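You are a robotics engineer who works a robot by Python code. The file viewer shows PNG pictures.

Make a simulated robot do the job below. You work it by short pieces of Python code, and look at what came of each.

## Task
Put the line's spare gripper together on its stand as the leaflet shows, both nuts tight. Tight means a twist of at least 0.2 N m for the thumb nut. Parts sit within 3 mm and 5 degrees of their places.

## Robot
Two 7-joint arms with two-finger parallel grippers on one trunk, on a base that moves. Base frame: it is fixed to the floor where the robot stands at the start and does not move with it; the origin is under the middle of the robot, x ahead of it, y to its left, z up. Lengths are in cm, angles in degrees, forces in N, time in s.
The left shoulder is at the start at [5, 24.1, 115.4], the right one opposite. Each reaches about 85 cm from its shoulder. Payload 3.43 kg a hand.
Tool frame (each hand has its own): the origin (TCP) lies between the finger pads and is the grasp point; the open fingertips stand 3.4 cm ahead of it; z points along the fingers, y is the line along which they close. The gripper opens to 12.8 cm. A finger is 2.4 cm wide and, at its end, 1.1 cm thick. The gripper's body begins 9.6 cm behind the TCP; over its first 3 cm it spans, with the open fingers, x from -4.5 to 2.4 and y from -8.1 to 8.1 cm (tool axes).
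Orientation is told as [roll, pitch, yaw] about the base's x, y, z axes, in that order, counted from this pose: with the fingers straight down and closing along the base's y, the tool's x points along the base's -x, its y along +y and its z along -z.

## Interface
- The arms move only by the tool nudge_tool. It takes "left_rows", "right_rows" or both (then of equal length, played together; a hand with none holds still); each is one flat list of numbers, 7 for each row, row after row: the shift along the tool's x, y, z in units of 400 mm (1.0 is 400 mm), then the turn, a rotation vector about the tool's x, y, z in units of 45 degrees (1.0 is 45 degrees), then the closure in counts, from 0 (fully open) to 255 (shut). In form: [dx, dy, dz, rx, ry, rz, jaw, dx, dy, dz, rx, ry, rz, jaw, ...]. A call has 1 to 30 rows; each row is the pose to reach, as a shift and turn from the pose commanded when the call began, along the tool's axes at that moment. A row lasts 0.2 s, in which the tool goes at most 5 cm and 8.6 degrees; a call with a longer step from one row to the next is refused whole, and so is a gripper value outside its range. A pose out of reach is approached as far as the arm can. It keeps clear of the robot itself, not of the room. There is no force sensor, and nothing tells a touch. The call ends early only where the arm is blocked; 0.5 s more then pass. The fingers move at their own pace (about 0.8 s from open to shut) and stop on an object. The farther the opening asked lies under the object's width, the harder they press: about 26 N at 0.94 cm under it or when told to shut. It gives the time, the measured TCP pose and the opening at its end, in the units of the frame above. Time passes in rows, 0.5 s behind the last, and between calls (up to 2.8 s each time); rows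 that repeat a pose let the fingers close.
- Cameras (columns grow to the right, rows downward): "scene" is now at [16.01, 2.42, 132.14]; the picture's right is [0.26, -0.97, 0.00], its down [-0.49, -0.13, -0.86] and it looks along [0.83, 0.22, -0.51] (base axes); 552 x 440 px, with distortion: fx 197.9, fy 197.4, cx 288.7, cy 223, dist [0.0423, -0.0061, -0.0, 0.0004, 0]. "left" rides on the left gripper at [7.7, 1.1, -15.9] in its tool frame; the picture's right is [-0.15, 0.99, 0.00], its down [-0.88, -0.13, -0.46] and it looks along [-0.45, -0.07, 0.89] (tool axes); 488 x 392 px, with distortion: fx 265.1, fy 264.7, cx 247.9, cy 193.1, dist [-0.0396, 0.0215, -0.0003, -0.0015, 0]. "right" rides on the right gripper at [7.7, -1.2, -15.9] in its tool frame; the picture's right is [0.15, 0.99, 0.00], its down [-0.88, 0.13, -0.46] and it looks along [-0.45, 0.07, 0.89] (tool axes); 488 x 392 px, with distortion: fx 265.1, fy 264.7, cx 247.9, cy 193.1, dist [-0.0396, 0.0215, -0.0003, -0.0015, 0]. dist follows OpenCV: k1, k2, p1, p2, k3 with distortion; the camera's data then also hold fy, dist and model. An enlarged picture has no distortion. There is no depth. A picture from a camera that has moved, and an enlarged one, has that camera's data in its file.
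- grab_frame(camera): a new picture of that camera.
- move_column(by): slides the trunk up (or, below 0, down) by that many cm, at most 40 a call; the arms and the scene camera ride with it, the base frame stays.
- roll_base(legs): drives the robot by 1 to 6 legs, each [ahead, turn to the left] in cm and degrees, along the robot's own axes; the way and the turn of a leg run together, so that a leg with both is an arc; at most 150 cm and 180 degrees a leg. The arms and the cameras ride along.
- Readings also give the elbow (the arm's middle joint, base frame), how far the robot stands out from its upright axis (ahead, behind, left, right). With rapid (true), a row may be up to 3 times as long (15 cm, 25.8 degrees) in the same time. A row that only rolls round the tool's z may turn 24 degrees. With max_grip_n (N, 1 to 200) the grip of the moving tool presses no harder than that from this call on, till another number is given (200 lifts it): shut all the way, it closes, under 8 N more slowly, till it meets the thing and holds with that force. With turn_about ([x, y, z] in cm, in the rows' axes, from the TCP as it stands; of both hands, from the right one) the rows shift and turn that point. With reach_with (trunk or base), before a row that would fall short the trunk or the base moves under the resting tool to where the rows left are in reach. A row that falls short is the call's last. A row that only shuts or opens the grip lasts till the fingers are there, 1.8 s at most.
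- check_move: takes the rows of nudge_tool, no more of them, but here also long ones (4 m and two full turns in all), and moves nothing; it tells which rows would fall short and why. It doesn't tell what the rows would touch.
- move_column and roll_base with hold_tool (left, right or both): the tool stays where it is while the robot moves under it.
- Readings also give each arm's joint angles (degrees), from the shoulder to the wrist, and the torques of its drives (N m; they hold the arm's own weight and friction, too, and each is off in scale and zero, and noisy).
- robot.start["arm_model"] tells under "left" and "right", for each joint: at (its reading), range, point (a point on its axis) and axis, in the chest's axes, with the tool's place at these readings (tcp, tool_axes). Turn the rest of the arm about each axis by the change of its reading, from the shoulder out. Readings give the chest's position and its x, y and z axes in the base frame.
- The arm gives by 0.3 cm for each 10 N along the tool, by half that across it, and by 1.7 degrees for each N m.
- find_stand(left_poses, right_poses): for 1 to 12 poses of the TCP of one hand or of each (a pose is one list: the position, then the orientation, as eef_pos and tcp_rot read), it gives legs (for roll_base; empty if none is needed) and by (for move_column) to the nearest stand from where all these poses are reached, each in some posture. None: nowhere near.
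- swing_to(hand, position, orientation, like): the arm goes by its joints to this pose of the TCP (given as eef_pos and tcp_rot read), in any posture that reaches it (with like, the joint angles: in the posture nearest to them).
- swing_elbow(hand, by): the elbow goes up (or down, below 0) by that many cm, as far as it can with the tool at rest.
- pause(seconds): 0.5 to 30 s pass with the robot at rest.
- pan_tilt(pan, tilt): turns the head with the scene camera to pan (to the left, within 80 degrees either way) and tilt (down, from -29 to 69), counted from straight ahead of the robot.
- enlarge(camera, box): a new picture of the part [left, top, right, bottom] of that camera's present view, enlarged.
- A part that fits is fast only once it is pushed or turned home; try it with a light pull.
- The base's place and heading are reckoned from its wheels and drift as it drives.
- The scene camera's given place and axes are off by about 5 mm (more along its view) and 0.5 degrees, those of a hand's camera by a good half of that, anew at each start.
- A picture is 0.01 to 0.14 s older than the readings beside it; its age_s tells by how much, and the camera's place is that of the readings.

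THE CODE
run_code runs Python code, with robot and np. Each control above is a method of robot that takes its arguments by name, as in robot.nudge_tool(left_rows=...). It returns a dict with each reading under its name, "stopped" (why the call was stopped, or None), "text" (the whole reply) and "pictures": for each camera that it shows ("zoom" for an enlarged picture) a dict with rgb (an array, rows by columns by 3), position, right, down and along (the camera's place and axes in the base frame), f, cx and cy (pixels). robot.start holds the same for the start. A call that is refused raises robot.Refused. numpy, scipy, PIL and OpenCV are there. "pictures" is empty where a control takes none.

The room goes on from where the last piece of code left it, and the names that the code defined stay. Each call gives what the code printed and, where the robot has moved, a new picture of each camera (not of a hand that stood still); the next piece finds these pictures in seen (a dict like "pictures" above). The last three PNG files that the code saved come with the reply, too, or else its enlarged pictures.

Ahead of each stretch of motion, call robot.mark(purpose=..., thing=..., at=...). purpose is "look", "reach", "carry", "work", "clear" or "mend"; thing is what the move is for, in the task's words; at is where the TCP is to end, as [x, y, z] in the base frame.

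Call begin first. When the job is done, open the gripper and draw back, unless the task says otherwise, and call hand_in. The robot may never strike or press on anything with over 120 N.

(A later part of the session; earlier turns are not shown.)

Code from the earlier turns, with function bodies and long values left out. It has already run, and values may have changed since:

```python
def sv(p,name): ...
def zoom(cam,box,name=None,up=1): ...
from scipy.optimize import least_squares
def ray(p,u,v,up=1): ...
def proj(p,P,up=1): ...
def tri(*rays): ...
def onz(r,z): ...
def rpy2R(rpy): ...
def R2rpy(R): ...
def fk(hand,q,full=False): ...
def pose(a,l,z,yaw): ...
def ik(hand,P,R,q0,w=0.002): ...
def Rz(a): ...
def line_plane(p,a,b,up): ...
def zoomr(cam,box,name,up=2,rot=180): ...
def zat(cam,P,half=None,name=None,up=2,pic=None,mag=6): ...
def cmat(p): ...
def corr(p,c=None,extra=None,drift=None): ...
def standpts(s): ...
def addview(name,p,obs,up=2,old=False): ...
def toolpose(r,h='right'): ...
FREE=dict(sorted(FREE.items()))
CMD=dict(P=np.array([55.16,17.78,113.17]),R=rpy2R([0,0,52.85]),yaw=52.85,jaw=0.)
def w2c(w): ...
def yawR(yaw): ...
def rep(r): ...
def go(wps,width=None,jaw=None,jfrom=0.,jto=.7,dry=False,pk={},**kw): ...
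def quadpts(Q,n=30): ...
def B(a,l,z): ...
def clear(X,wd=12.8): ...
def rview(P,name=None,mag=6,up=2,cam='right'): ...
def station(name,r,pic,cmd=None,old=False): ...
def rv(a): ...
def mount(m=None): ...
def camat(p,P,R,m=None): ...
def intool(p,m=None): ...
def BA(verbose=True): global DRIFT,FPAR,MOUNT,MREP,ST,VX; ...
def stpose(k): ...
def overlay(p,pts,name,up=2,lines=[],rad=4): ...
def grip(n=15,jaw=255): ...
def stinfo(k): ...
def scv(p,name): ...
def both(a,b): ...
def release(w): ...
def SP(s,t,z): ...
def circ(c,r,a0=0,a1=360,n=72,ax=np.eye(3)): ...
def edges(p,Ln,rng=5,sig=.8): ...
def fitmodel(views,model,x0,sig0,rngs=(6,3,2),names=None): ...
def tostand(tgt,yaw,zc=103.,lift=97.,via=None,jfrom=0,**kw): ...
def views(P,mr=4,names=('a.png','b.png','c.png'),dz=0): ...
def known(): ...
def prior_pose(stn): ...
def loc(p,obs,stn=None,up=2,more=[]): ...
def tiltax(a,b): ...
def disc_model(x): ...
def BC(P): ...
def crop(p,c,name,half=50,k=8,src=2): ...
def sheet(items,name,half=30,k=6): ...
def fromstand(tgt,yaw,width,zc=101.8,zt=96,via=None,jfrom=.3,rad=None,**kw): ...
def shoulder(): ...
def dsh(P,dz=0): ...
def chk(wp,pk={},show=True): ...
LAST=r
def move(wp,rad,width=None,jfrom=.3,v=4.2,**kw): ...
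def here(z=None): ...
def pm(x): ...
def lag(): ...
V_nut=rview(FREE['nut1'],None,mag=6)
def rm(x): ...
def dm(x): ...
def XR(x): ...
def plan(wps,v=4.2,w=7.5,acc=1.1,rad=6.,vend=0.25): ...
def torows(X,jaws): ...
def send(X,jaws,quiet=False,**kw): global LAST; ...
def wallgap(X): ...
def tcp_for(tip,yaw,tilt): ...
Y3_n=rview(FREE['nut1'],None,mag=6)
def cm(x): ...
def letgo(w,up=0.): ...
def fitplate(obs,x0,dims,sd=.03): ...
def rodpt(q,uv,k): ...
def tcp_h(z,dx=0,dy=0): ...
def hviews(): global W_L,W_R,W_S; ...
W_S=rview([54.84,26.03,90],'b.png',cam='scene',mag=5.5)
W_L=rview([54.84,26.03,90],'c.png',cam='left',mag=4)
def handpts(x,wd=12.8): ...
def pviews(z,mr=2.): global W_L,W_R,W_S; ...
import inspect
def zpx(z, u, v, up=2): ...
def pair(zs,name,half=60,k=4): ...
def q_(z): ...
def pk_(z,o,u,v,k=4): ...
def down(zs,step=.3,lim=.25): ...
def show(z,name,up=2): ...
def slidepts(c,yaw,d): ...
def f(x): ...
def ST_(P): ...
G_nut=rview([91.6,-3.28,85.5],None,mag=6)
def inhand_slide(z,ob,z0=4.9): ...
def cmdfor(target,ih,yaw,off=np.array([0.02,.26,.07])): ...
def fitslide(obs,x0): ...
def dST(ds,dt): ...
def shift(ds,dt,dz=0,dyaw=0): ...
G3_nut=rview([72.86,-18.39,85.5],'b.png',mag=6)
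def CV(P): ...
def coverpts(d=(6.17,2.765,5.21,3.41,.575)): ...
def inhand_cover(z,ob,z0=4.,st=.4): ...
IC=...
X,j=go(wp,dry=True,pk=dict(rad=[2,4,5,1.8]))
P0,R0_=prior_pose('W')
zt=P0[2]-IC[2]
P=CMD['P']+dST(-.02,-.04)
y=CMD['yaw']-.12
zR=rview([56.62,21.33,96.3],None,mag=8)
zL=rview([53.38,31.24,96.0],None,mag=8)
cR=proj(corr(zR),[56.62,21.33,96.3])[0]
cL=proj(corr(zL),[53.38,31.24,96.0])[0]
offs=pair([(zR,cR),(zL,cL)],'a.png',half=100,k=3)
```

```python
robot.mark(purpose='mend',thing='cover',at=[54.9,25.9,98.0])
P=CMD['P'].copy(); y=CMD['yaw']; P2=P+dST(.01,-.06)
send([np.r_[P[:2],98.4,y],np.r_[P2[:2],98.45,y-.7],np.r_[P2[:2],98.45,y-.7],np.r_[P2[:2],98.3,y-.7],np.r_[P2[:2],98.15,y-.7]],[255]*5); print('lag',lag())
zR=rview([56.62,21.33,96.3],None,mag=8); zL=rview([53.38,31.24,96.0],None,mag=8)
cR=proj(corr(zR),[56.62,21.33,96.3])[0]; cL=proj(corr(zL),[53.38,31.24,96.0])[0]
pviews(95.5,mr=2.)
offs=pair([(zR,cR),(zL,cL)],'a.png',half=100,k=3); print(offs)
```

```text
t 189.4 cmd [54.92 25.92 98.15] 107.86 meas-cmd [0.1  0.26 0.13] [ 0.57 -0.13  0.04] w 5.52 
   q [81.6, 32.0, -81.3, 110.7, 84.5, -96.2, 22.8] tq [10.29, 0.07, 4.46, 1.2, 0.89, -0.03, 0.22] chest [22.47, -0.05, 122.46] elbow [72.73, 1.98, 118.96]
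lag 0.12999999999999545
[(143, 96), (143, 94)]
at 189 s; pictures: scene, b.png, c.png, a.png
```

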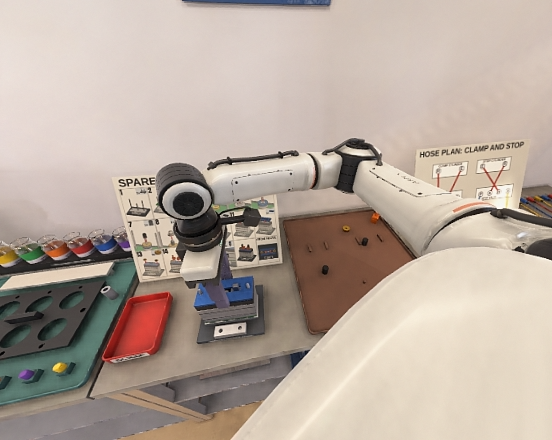

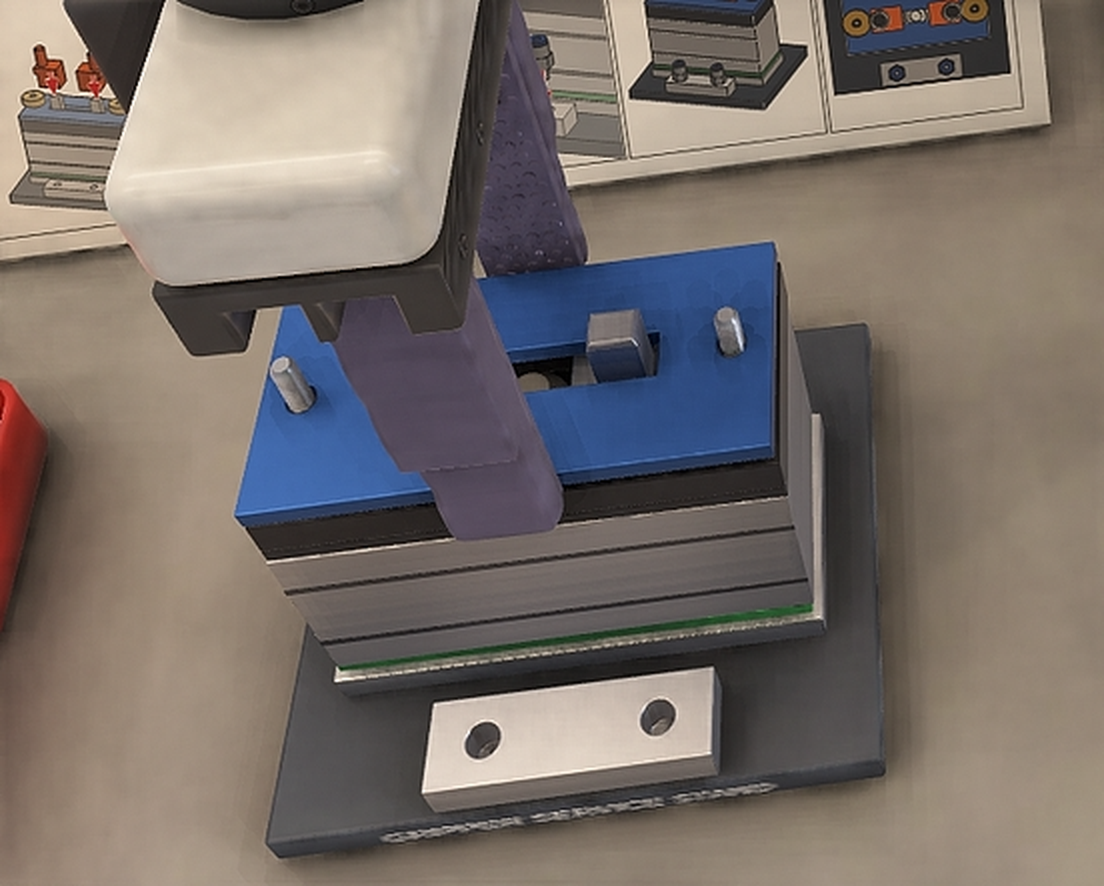

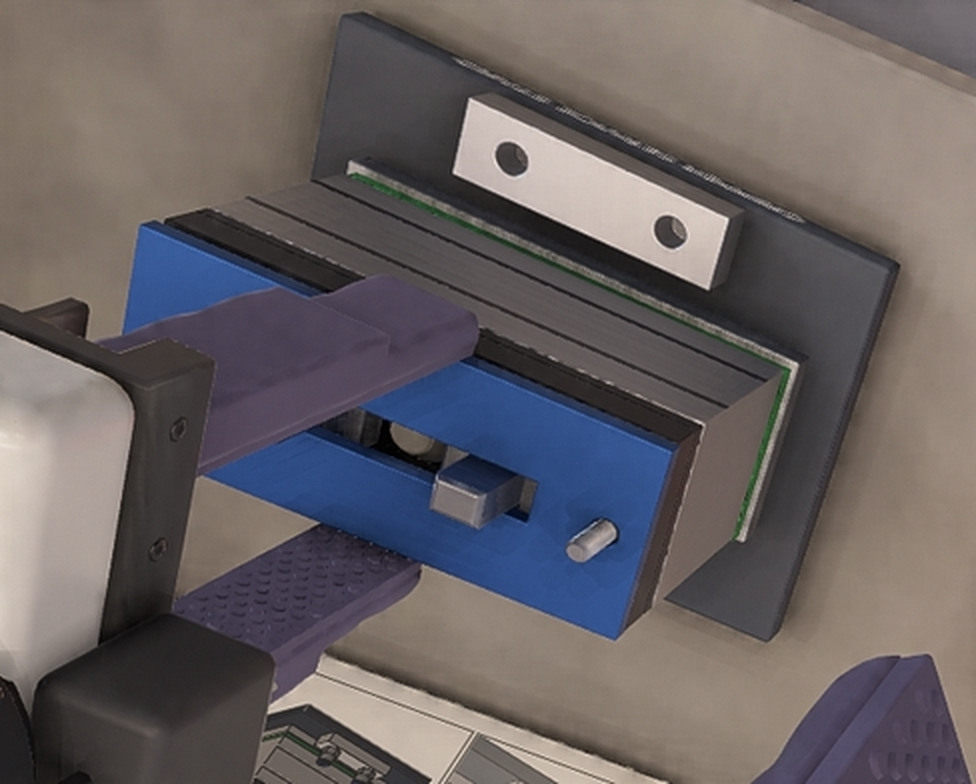

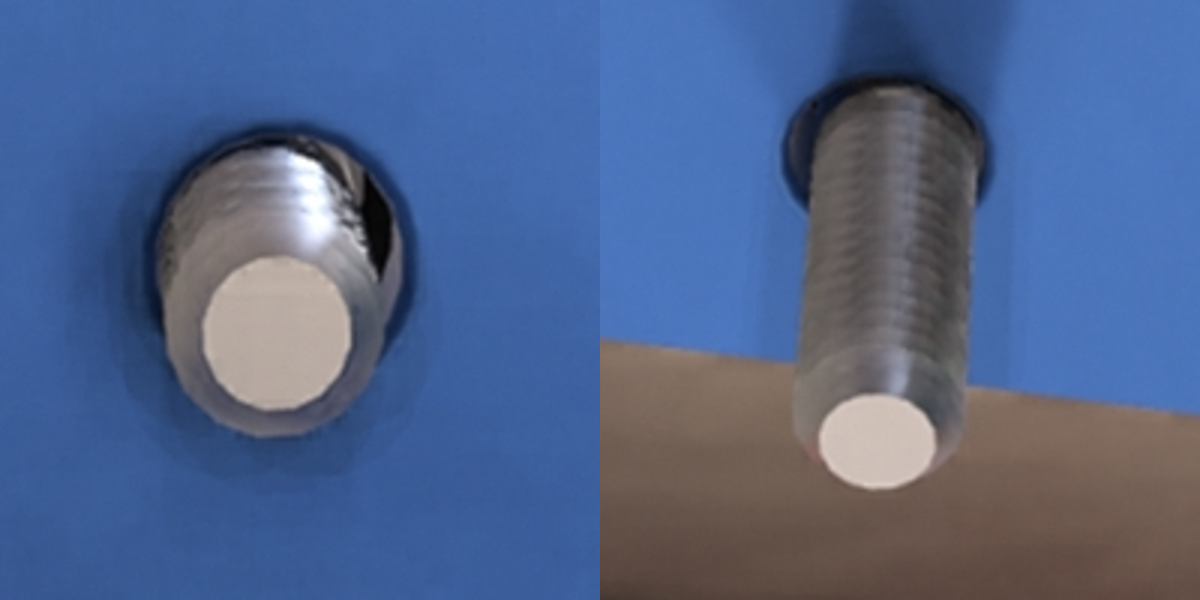

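```python
qS=loc(W_S,{'holeL':(482,740),'holeR':(657,717),'rodL':(279,364),'rodR':(725,315),'blkFL':(421,793),'blkFR':(713,755),'blkBR':(714,667),'blkBL':(432,704)})
qL=loc(W_L,{'holeR':(511,158),'holeL':(670,231),'rodL':(577,552),'gFR':(164,222)})
x,K=fitplate([(qS,{'FL':(234,517),'FR':(773,446),'BR':(776,242)}),(qL,{'FR':(139,226),'FL':(671,452),'BL':(613,640)})],[55,26.29,95.5,0,0,18.14],np.array([6.2,2.78,.5,5.21]))
print(ST_(K['L']),ST_(K['R']))
Z_S=rview(SP(-4,-2,95),'a.png',cam='scene',mag=12); Z_L=rview(SP(-4,-2,95),'b.png',cam='left',mag=10)
```

```text
scene loc [-0.05  0.02  0.09  0.05 -0.03 -0.  ] res [ 0.2  0.2  0.4  0.1  0.2  0.4  0.  -0.2 -0.3  0.  -1.1 -0.4 -0.2  0.   0.4 -0.3]
left loc [ 0.03 -0.05  0.03 -0.1   0.01  0.16] res [-0.   0.7 -0.1  0.4  0.  -0.   0.1 -1.4]
plate [55.   26.24 95.47 -1.34 -1.47 17.79  6.2   2.76  0.5   5.21] res px [ 0.1 -1.   0.  -0.  -0.2 -0.2  0.2 -0.6 -0.2 -0.5  0.7  0.1]
[ 5.17  0.02 95.31] [-5.25 -0.05 95.62]
at 189 s; pictures: a.png, b.png
```

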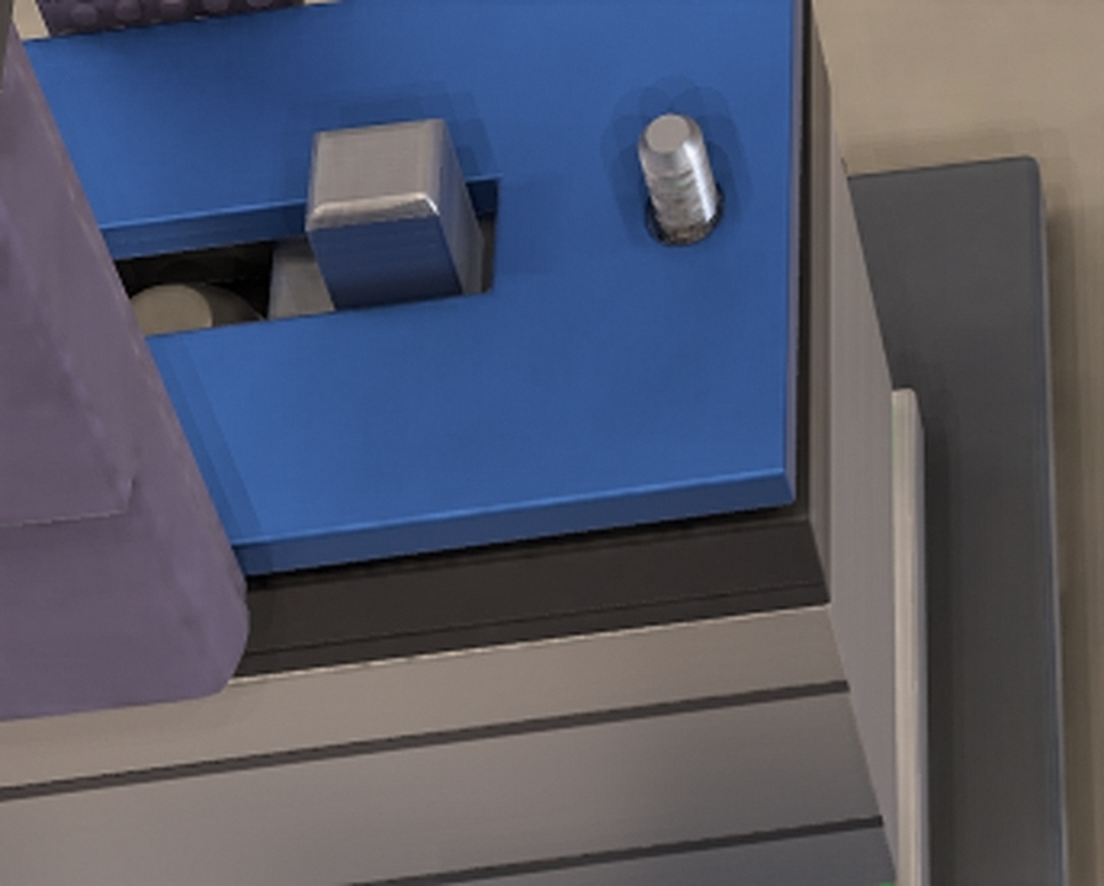

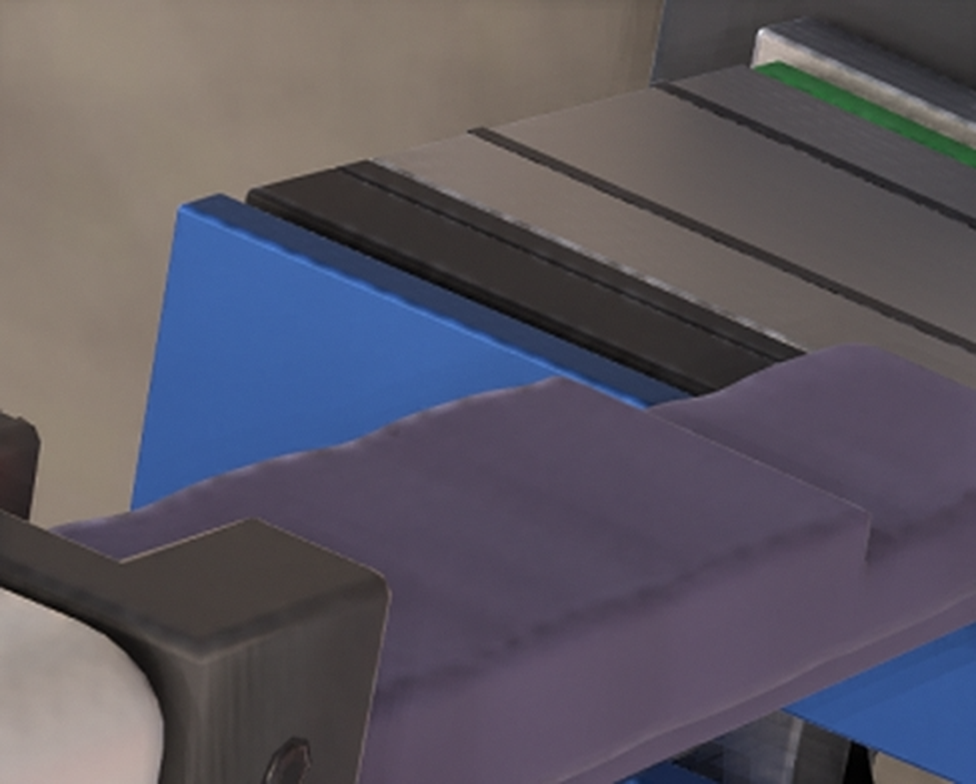

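```python
robot.mark(purpose='carry',thing='cover',at=[54.93,25.95,97.85])
P=CMD['P']+dST(.03,.0); y=CMD['yaw']+.25
send([np.r_[P[:2],98.05,y],np.r_[P[:2],97.85,y]],[255]*2); print('lag',lag())
pviews(95.5,mr=2.)
Z_S=rview(SP(-4,-2,95),'b.png',cam='scene',mag=12)
```

```text
t 190.1 cmd [54.91 25.95 97.85] 108.11 meas-cmd [-0.02  0.15  0.27] [ 0.47 -0.16 -0.31] w 5.55 
   q [81.4, 31.8, -81.5, 110.5, 84.1, -96.0, 22.8] tq [10.86, -0.6, 3.75, 0.54, 0.81, 0.17, 0.21] chest [22.47, -0.07, 122.46] elbow [72.81, 2.12, 118.7]
lag 0.27000000000001023
at 190 s; pictures: scene, a.png, c.png, b.png
```

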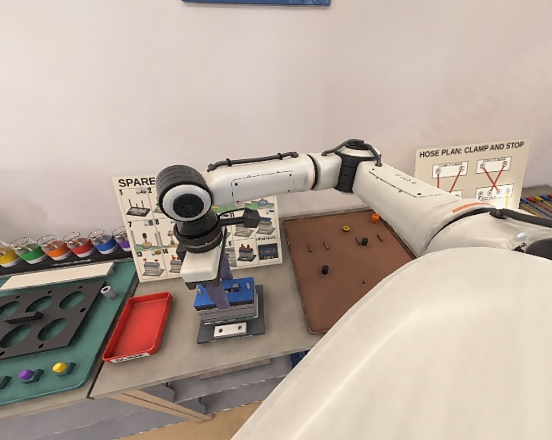

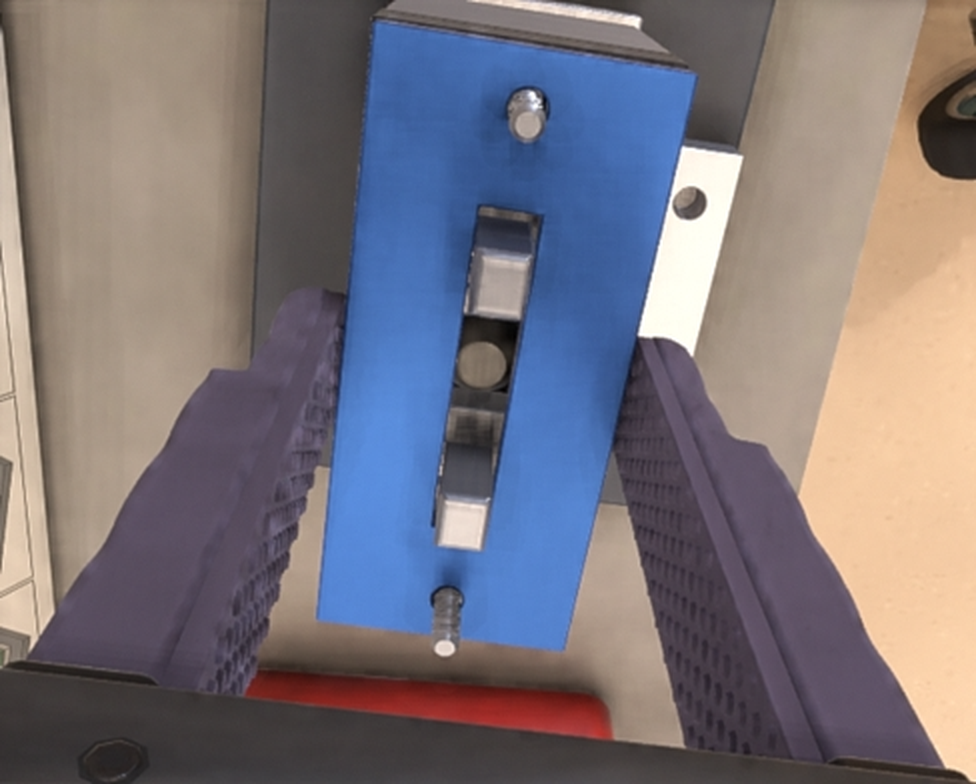

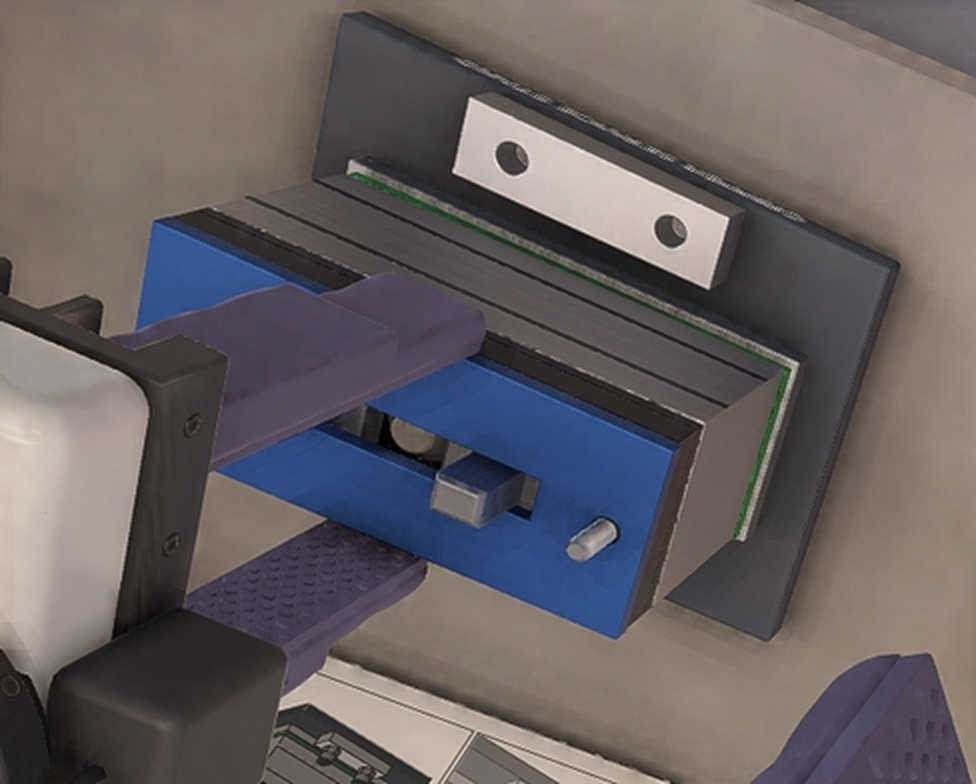

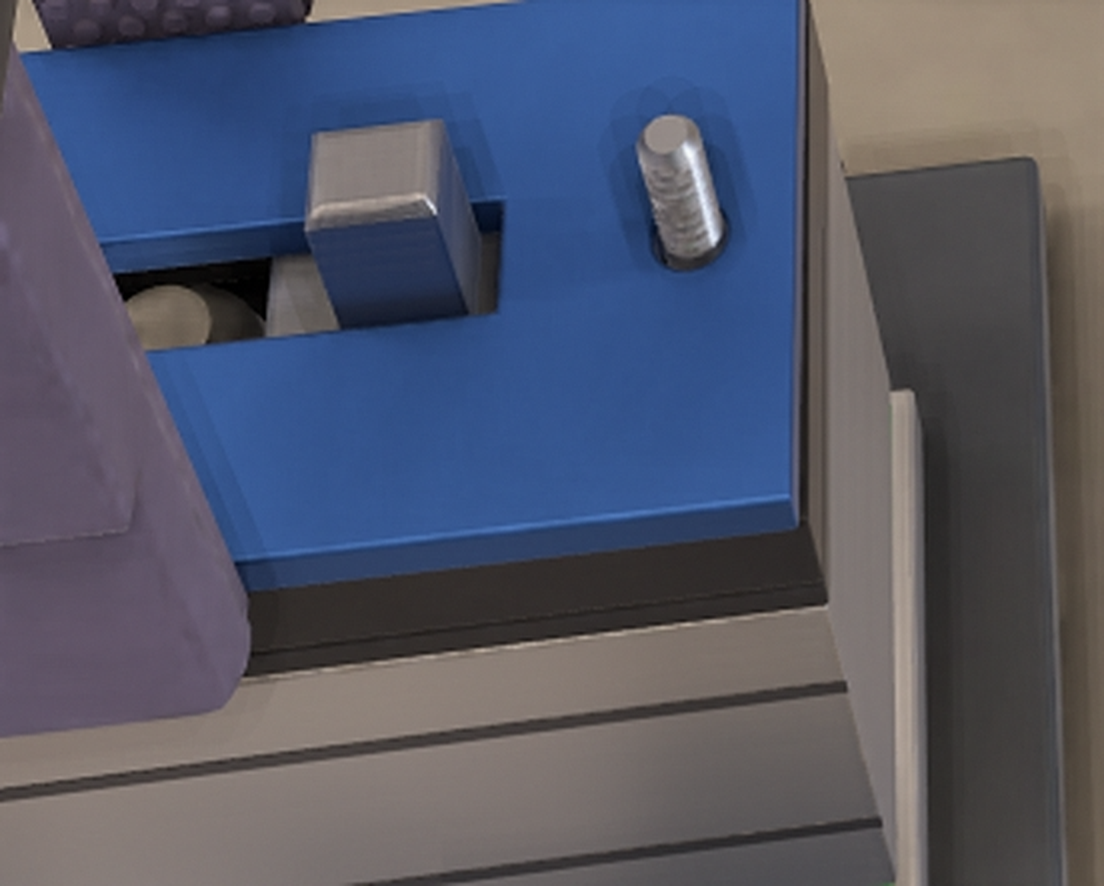

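```python
def fitnut(q,top,bot=[],c0=None,ztop=85.7,R0=1.33):
    P=np.array([onz(ray(q,u,v,2),ztop) for u,v in top]); c=P.mean(0); d=P-c
    ang=np.degrees(np.arctan2(d[:,1],d[:,0])); ph=np.degrees(np.angle(np.exp(1j*np.radians(ang*12)).mean()))/12
    print('centre',c,'R',np.linalg.norm(d,axis=1).round(2),'vertex phase',ph)
    for (u,v),i in bot:
        o,dd=ray(q,u,v,2); t=np.dot((P[i]-o)[:2],dd[:2])/np.dot(dd[:2],dd[:2]); print(' bottom z',(o+t*dd)[2])
    return c,ph
q=camat(G_nut,*prior_pose('G'))
n1=fitnut(q,[(363,205),(469,196),(567,241),(634,320),(653,417),(620,500),(544,552),(445,559),(349,517),(286,446),(260,351),(290,258)],[((402,163),0),((500,155),1),((596,197),2),((660,274),3),((678,366),4)])
q=camat(G3_nut,*prior_pose('G3'))
n2=fitnut(q,[(386,167),(509,153),(615,207),(678,317),(682,444),(630,556),(537,627),(426,637),(323,589),(256,489),(243,361),(289,242)])
print(FREE)
print(robot.start['arm_model']['right'])
show(V_nut,'a.png'); show(Y3_n,'b.png')
Zr=rview(SP(5.22,0,96),'c.png',cam='left',mag=16)
```

```text
centre [91.64 -3.35 85.7 ] R [1.3  1.31 1.29 1.3  1.3  1.3  1.3  1.3  1.29 1.28 1.29 1.3 ] vertex phase -10.084960512774746
 bottom z 84.77580347350994
 bottom z 84.82911839676441
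 bottom z 84.78453896152695
 bottom z 84.79165419459127
 bottom z 84.75887785291806
centre [ 72.87 -18.34  85.7 ] R [1.3  1.3  1.31 1.3  1.29 1.3  1.31 1.3  1.3  1.3  1.3  1.32] vertex phase 13.434395634270777
{'bB': array([66.73,  6.3 , 84.94]), 'bBL': array([66.55,  9.24, 84.91]), 'bBR': array([68.71,  4.15, 84.91]), 'bF': array([57.16,  2.21, 84.96]), 'bFL': array([55.14,  4.39, 84.98]), 'bFR': array([57.37, -0.72, 84.95]), 'cap1': array([71.6 ,  3.42, 86.95]), 'gBL': array([81.74, 13.34, 85.75]), 'gBR': array([86.23,  1.8 , 85.73]), 'gFL': array([76.55, 11.34, 85.78]), 'gFR': array([81.07, -0.19, 85.73]), 'gL': array([79.53, 11.41, 85.78]), 'gM': array([81.41,  6.56, 85.76]), 'gR': array([83.31,  1.71, 85.76]), 'gold': array([66.91, -4.71, 85.14]), 'kBR': array([93.66,  7.51, 85.89]), 'kFR': array([88.33,  5.52, 86.02]), 'kR': array([90.58,  7.44, 86.06]), 'nut1': array([91.61, -3.28, 85.83]), 'yel': array([97.95, -7.51, 85.22]), 'hR': array([56.46, 21.2 , 98.57]), 'hM': array([54.78, 26.11, 98.51]), 'hL': array([53.11, 31.06, 98.55]), 'hBR': array([59.36, 21.14, 98.62]), 'hFR': array([54.14, 19.36, 98.51]), 'hBL': array([55.39, 32.85, 98.64]), 'hFL': array([50.13, 31.06, 98.56]), 'iM': array([54.91, 25.96, 95.69]), 'iBR': array([59.51, 21.  , 95.72]), 'iFR': array([54.28, 19.22, 95.69]), 'iBL': array([55.53, 32.71, 95.76]), 'iFL': array([50.26, 30.9 , 95.74]), 'jBR': array([59.4 , 21.04, 86.94]), 'jFR': array([54.15, 19.29, 87.07]), 'jBL': array([55.55, 32.78, 87.03]), 'jFL': array([50.23, 31.06, 87.15]), 'ring': array([ 92.08, -11.57,  85.06]), 'fing1': array([ 99.64, -14.41,  89.47]), 'cone': array([98.34, -1.29, 86.56]), 'hoR': array([ 81.04, -17.28,  90.45]), 'hoL': array([75.78, -8.31, 90.44]), 'hoFR': array([ 79.1 , -19.53,  90.42]), 'hoFL': array([72.9 , -8.89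, 90.44]), 'hoBL': array([77.68, -6.08, 90.43]), 'nut2': array([ 72.86, -18.39,  85.76]), 'pist': array([ 66.5 , -13.86,  86.03]), 'peg': array([70.35, -8.11, 85.21]), 'hoBR': array([ 83.89, -16.72,  90.46]), 'fit1': array([ 67.52, -18.86,  87.61])}
{'at': [105.95, 37.7, -65.5, 112.63, 117.16, -115.17, 83.92], 'range': [[-66.0, 170.0], [-23.0, 147.0], [-147.0, 147.0], [2.0, 144.0], [-164.0, 164.0], [-115.0, 115.0], [-172.0, 172.0]], 'point': [[5.0, -17.67, 0.0], [5.0, -24.11, 0.0], [12.08, -29.8, 2.02], [29.43, -41.63, 7.84], [32.08, -33.57, 12.75], [34.03, -15.21, 21.43], [34.03, -15.21, 15.93]], 'axis': [[0.0, -1.0, 0.0], [0.2748, 0.0, -0.9615], [0.7608, -0.6115, 0.2174], [-0.4939, -0.3281, 0.8053], [0.0959, 0.8999, 0.4255], [0.9944, -0.1059, -0.0002], [-0.0002, 0.0003, -1.0]], 'slides': [False, False, False, False, False, False, False], 'tcp': [34.03, -15.2, -2.17], 'tool_axes': [[-1.0, -0.0001, 0.0002], [-0.0001, 1.0, 0.0003], [-0.0002, 0.0003, -1.0]]}
at 190 s; pictures: a.png, b.png, c.png
```

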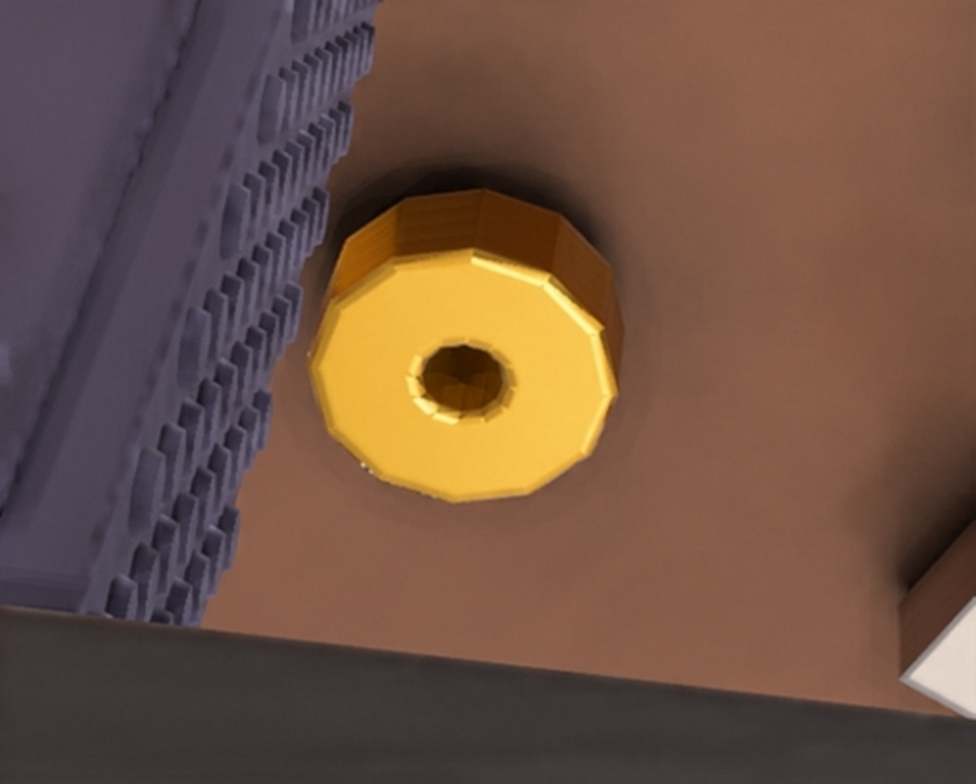

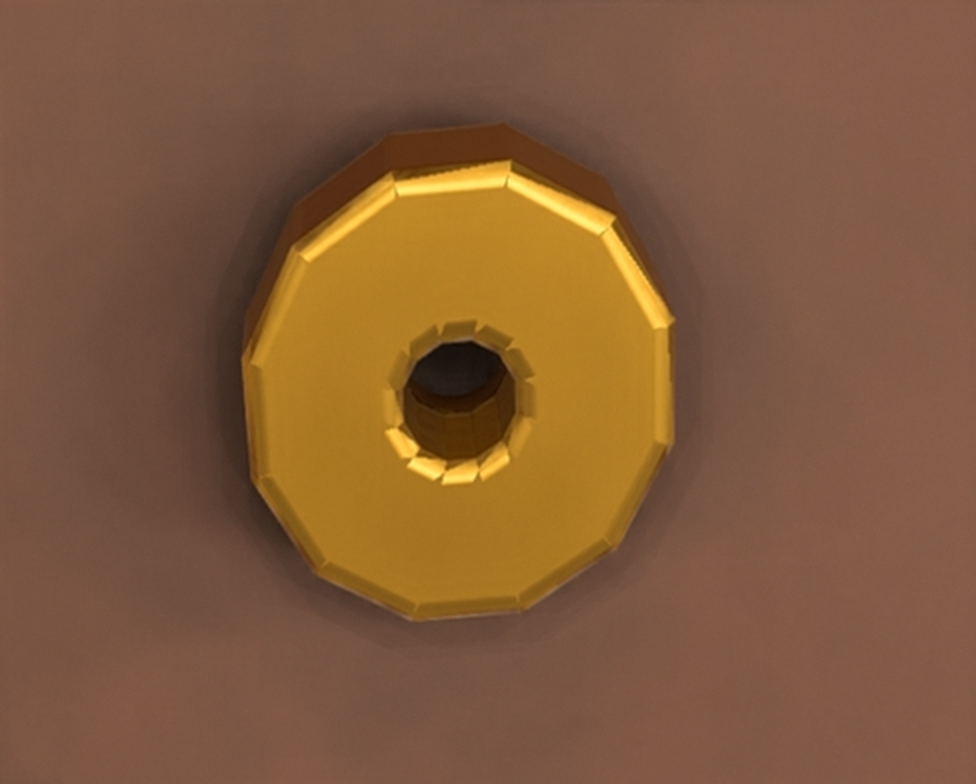

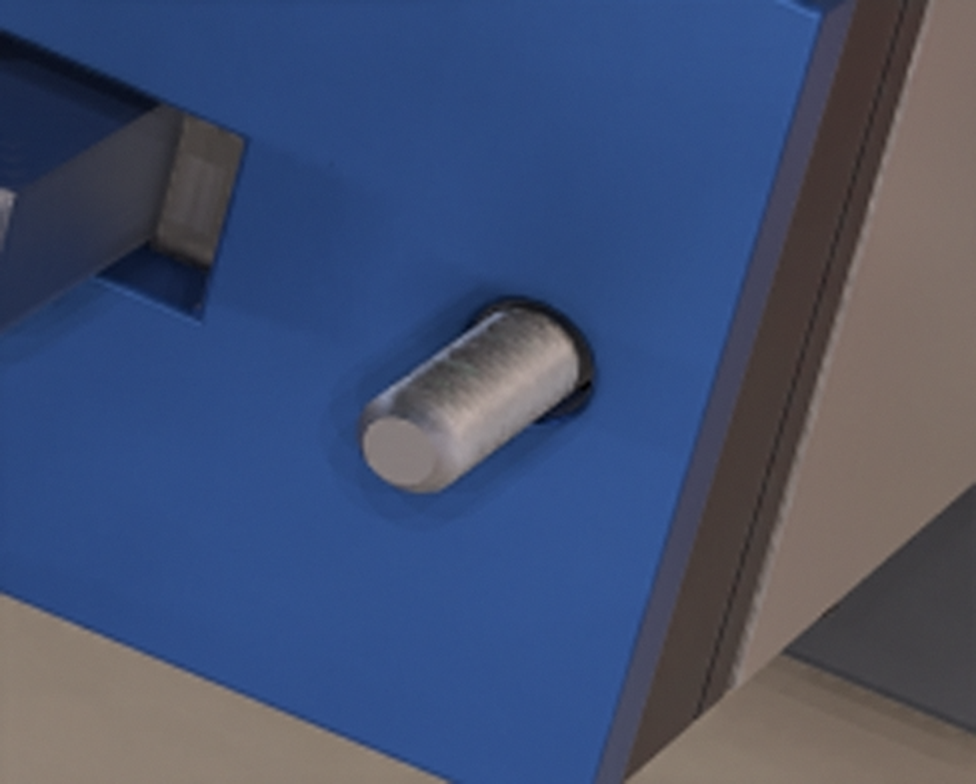

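```python
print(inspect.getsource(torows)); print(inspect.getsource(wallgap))
robot.mark(purpose='clear',thing='cover',at=[54.91,25.95,102.3])
letgo(6.7,up=0.2)
N1=np.array([91.63,-3.33,85.8]); yn=154.92
g=np.r_[N1[:2]-[-.06,.27],N1[2]-.6+3.4+1.5]
robot.mark(purpose='reach',thing='thumb nut',at=list(g-[0,0,1.5]))
wp=[(np.r_[CMD['P'][:2],103.2],CMD['yaw']),(np.r_[g[:2],97.5],yn),(g,yn)]
X,j=go(wp,width=3.6,jfrom=.35,dry=True,pk=dict(rad=[2.2,4.5])); print(X.round(1)[[0,1,2,3,4,-4,-3,-2,-1]]); print('wall',wallgap(X[-1]))
move(wp,[2.2,4.5],width=3.6,jfrom=.35)
N_1=rview(N1,'a.png',mag=4); station('N1',LAST,N_1,CMD)
N_leaf=zoom('scene',[138,240,190,282],'b.png',2); N_S=rview(SP(0,0,95),'c.png',cam='scene',mag=7); N_L=rview(SP(0,0,94.5),None,cam='left',mag=5)
```

```text
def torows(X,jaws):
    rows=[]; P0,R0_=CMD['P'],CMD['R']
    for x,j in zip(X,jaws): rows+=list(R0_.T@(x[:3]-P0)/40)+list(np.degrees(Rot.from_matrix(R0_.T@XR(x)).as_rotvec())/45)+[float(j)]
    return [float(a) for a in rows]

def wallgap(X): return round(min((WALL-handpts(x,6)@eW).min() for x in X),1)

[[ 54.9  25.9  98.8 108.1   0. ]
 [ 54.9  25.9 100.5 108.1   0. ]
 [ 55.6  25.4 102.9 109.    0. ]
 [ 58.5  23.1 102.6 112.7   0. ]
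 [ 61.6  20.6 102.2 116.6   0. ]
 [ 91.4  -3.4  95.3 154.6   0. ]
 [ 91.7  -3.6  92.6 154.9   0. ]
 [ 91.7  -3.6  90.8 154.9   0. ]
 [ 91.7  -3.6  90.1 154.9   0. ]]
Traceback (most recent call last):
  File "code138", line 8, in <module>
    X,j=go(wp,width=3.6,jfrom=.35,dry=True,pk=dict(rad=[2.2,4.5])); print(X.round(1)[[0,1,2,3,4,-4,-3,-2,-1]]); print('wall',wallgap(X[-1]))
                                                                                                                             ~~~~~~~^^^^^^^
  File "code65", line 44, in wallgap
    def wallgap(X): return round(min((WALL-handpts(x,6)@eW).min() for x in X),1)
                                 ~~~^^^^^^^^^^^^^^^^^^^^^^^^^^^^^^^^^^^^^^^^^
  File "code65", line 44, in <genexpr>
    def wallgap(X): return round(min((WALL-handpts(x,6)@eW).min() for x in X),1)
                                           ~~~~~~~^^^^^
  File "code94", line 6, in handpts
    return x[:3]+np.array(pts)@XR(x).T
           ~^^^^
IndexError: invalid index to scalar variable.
at 191 s; pictures: scene, right
```

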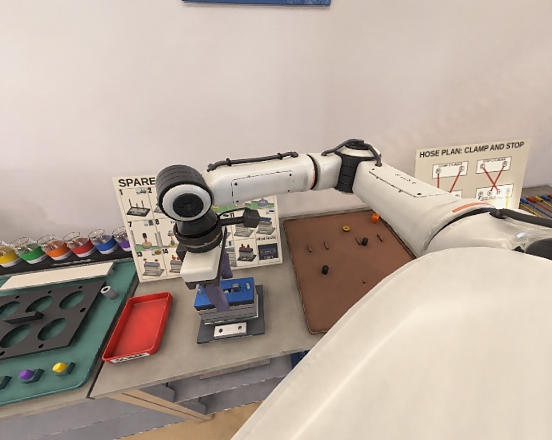

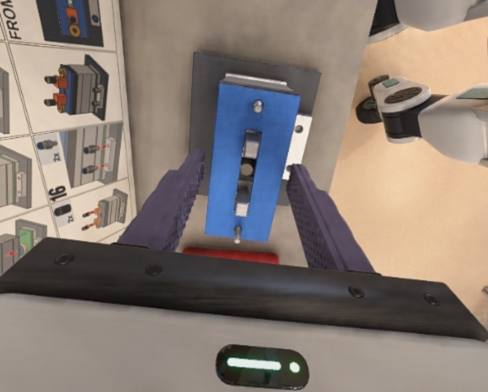

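```python
Cv_R=rview(SP(0,0,95.5),None,mag=2.); station('Cv',LAST,Cv_R,CMD)
wg=wallgap(X[-4:]); print('wall',wg); assert wg>2.5
move(wp,[2.2,4.5],width=3.6,jfrom=.35)
N_1=rview(N1,'a.png',mag=4); station('N1',LAST,N_1,CMD)
N_leaf=zoom('scene',[138,240,190,282],'b.png',2); N_S=rview(SP(0,0,95),'c.png',cam='scene',mag=7); N_L=rview(SP(0,0,94.5),None,cam='left',mag=5)
```

```text
wall 2.1
Traceback (most recent call last):
  File "code139", line 2, in <module>
    wg=wallgap(X[-4:]); print('wall',wg); assert wg>2.5
                                                 ^^^^^^
AssertionError
at 191 s; pictures: 647_zoom.png
```

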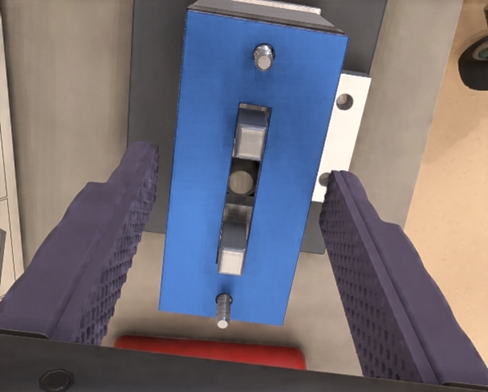

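```python
yn=124.92
wp=[(np.r_[CMD['P'][:2],103.2],CMD['yaw']),(np.r_[g[:2],97.5],yn),(g,yn)]
X,j=go(wp,width=3.6,jfrom=.35,dry=True,pk=dict(rad=[2.2,4.5]))
wg=wallgap(X[-4:]); print('wall',wg); assert wg>2.5
move(wp,[2.2,4.5],width=3.6,jfrom=.35)
N_1=rview(N1,'a.png',mag=4); station('N1',LAST,N_1,CMD)
N_leaf=zoom('scene',[138,240,190,282],'b.png',2); N_S=rview(SP(0,0,95),'c.png',cam='scene',mag=7); N_L=rview(SP(0,0,94.5),None,cam='left',mag=5)
```

```text
wall 4.0
rows 18 leaflet 7.8 dmin 35.1 dmax 48.2 every row is in reach
t 195.1 cmd [91.69 -3.6  90.1 ] 124.92 meas-cmd [-0.02  0.03  0.1 ] [-0.11  0.16 -0.12] w 3.57 
   q [66.1, 83.9, -79.0, 82.9, 89.2, -77.2, -73.1] tq [7.16, 3.67, 5.25, 0.19, -0.12, 0.03, 0.19] chest [22.54, 0.02, 122.37] elbow [72.31, -25.25, 120.43]
at 195 s; pictures: scene, right, a.png, b.png, c.png
```

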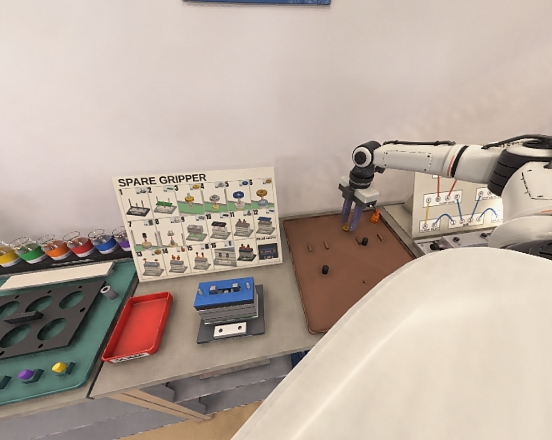

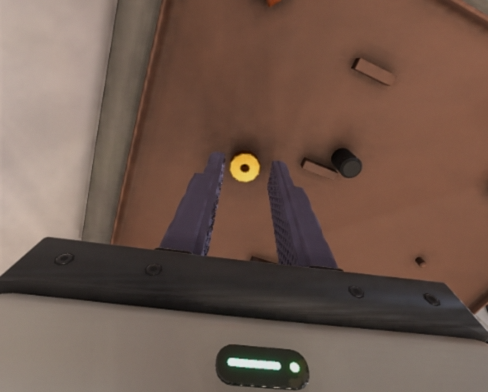

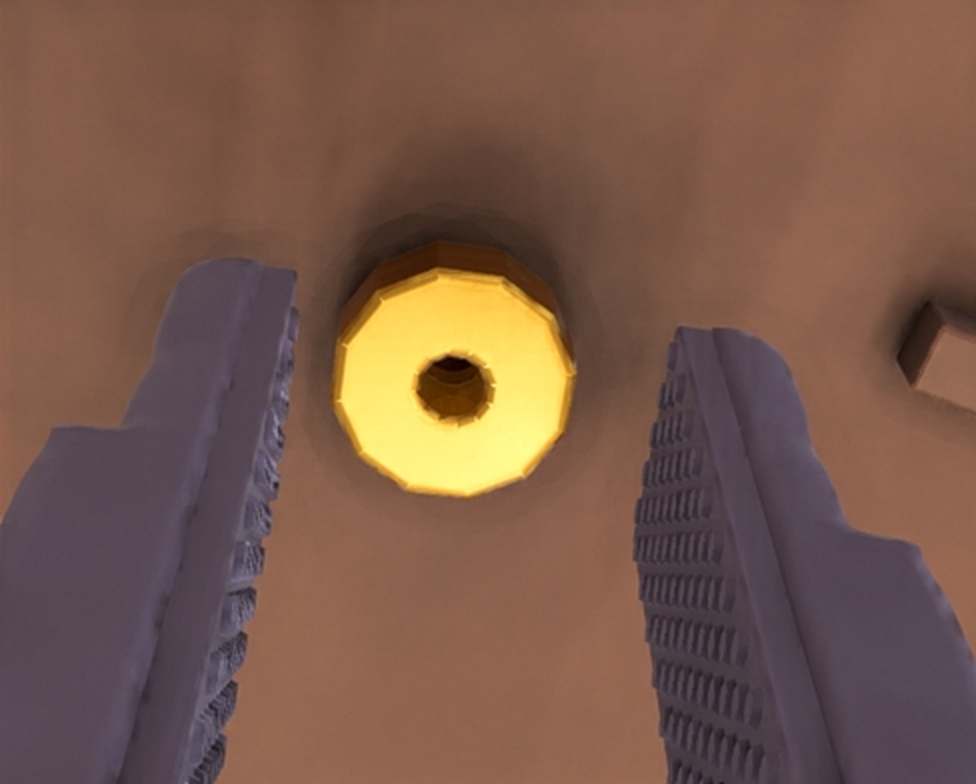

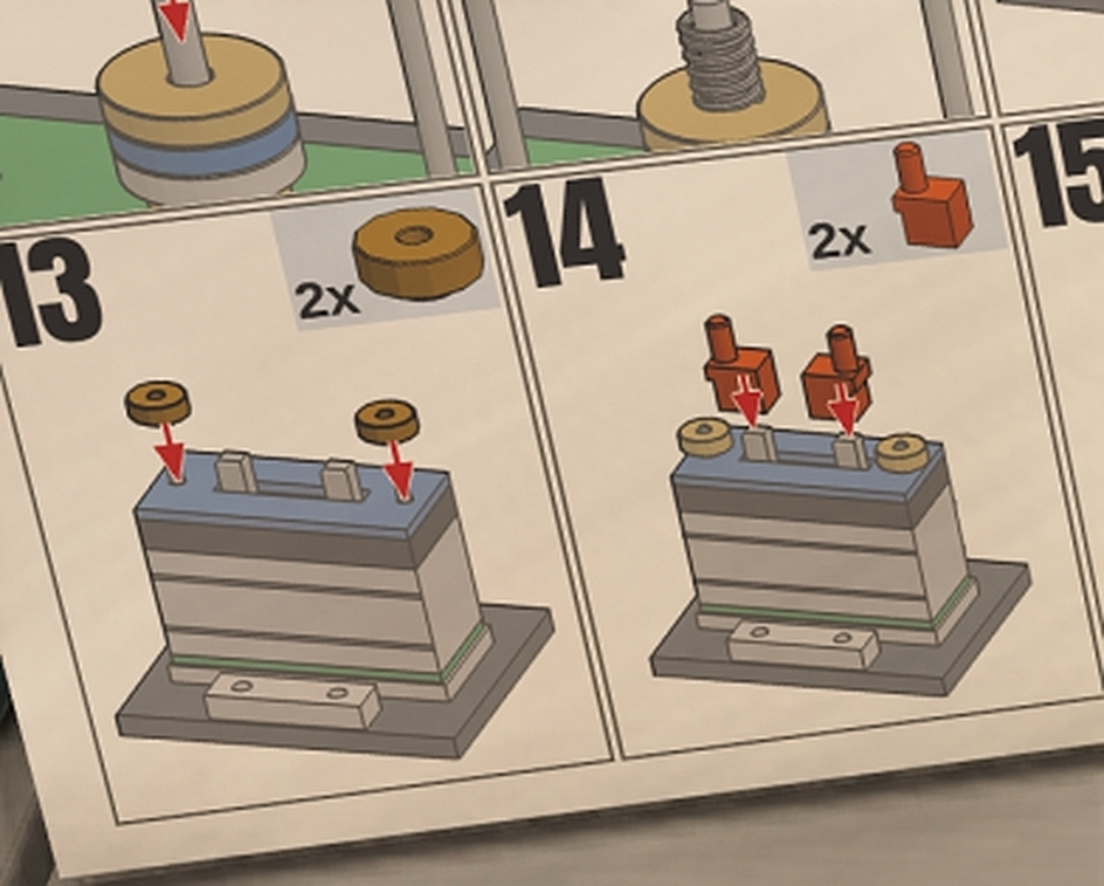

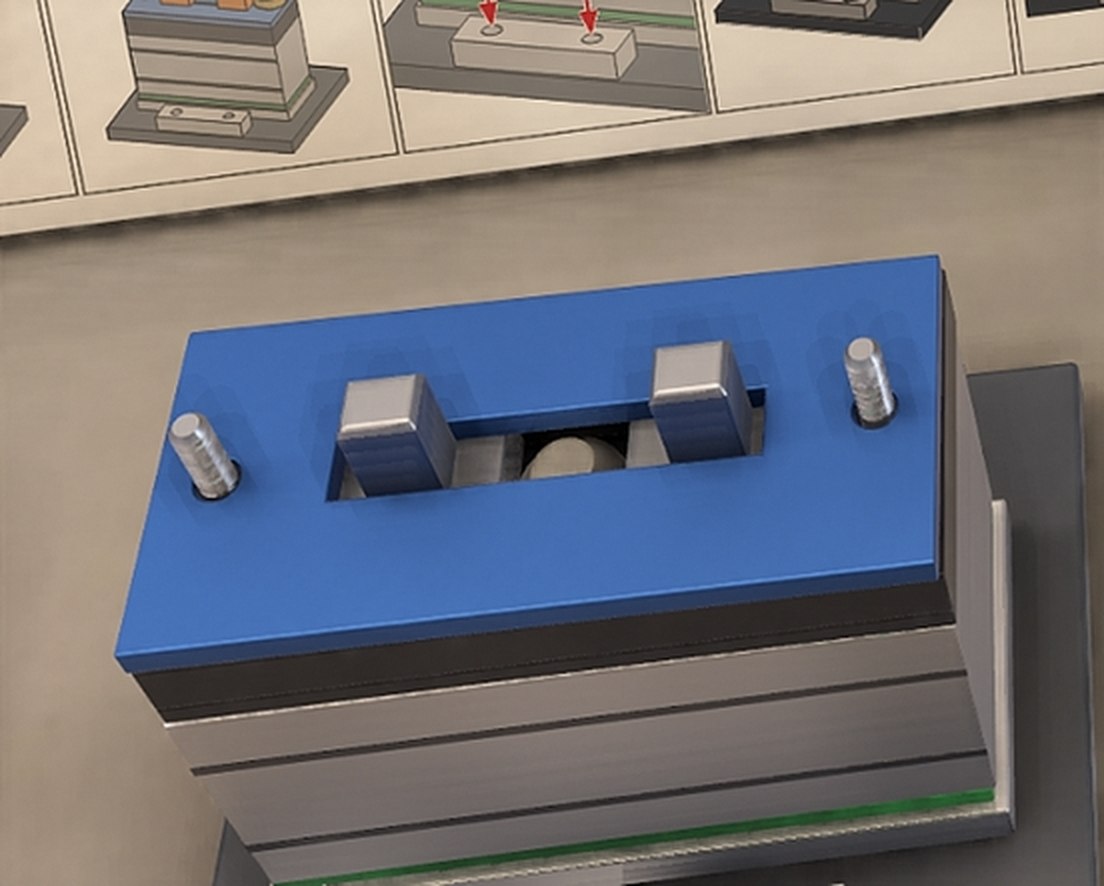

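```python
def nut_tool(z,top,zt):
    q=camat(z,np.zeros(3),np.eye(3)); P=np.array([onz(ray(q,u,v,2),zt) for u,v in top])
    def f(x): 
        d=P[:,:2]-x[:2]; a=np.arctan2(d[:,1],d[:,0]); k=np.round((a-np.radians(x[3]))/np.radians(30)); aa=np.radians(x[3]+30*k)
        return (d-x[2]*np.c_[np.cos(aa),np.sin(aa)]).ravel()
    c=P.mean(0); best=min((least_squares(f,[c[0],c[1],1.3,ph]) for ph in (0,10,20)),key=lambda r:r.cost); x=best.x; x[3]=(x[3])%30-15
    print('nut in tool xy',x[:2].round(3),'R %.3f flat err (about tool z) %.1f rms %.3f'%(x[2],x[3],np.sqrt(np.mean(best.fun**2)))); return x
P0,R0_=prior_pose('N1'); print(P0)
xn=nut_tool(N_1,[(437,268),(504,276),(557,318),(577,376),(527,477),(467,498),(403,490),(356,455),(333,398),(339,339),(377,291)],P0[2]-85.7)
show(N_L,'a.png'); show(Cv_R,'b.png')
```

```text
[91.73 -3.49 90.18]
nut in tool xy [-0.21 -0.16] R 1.297 flat err (about tool z) 0.2 rms 0.014
at 195 s; pictures: a.png, b.png
```

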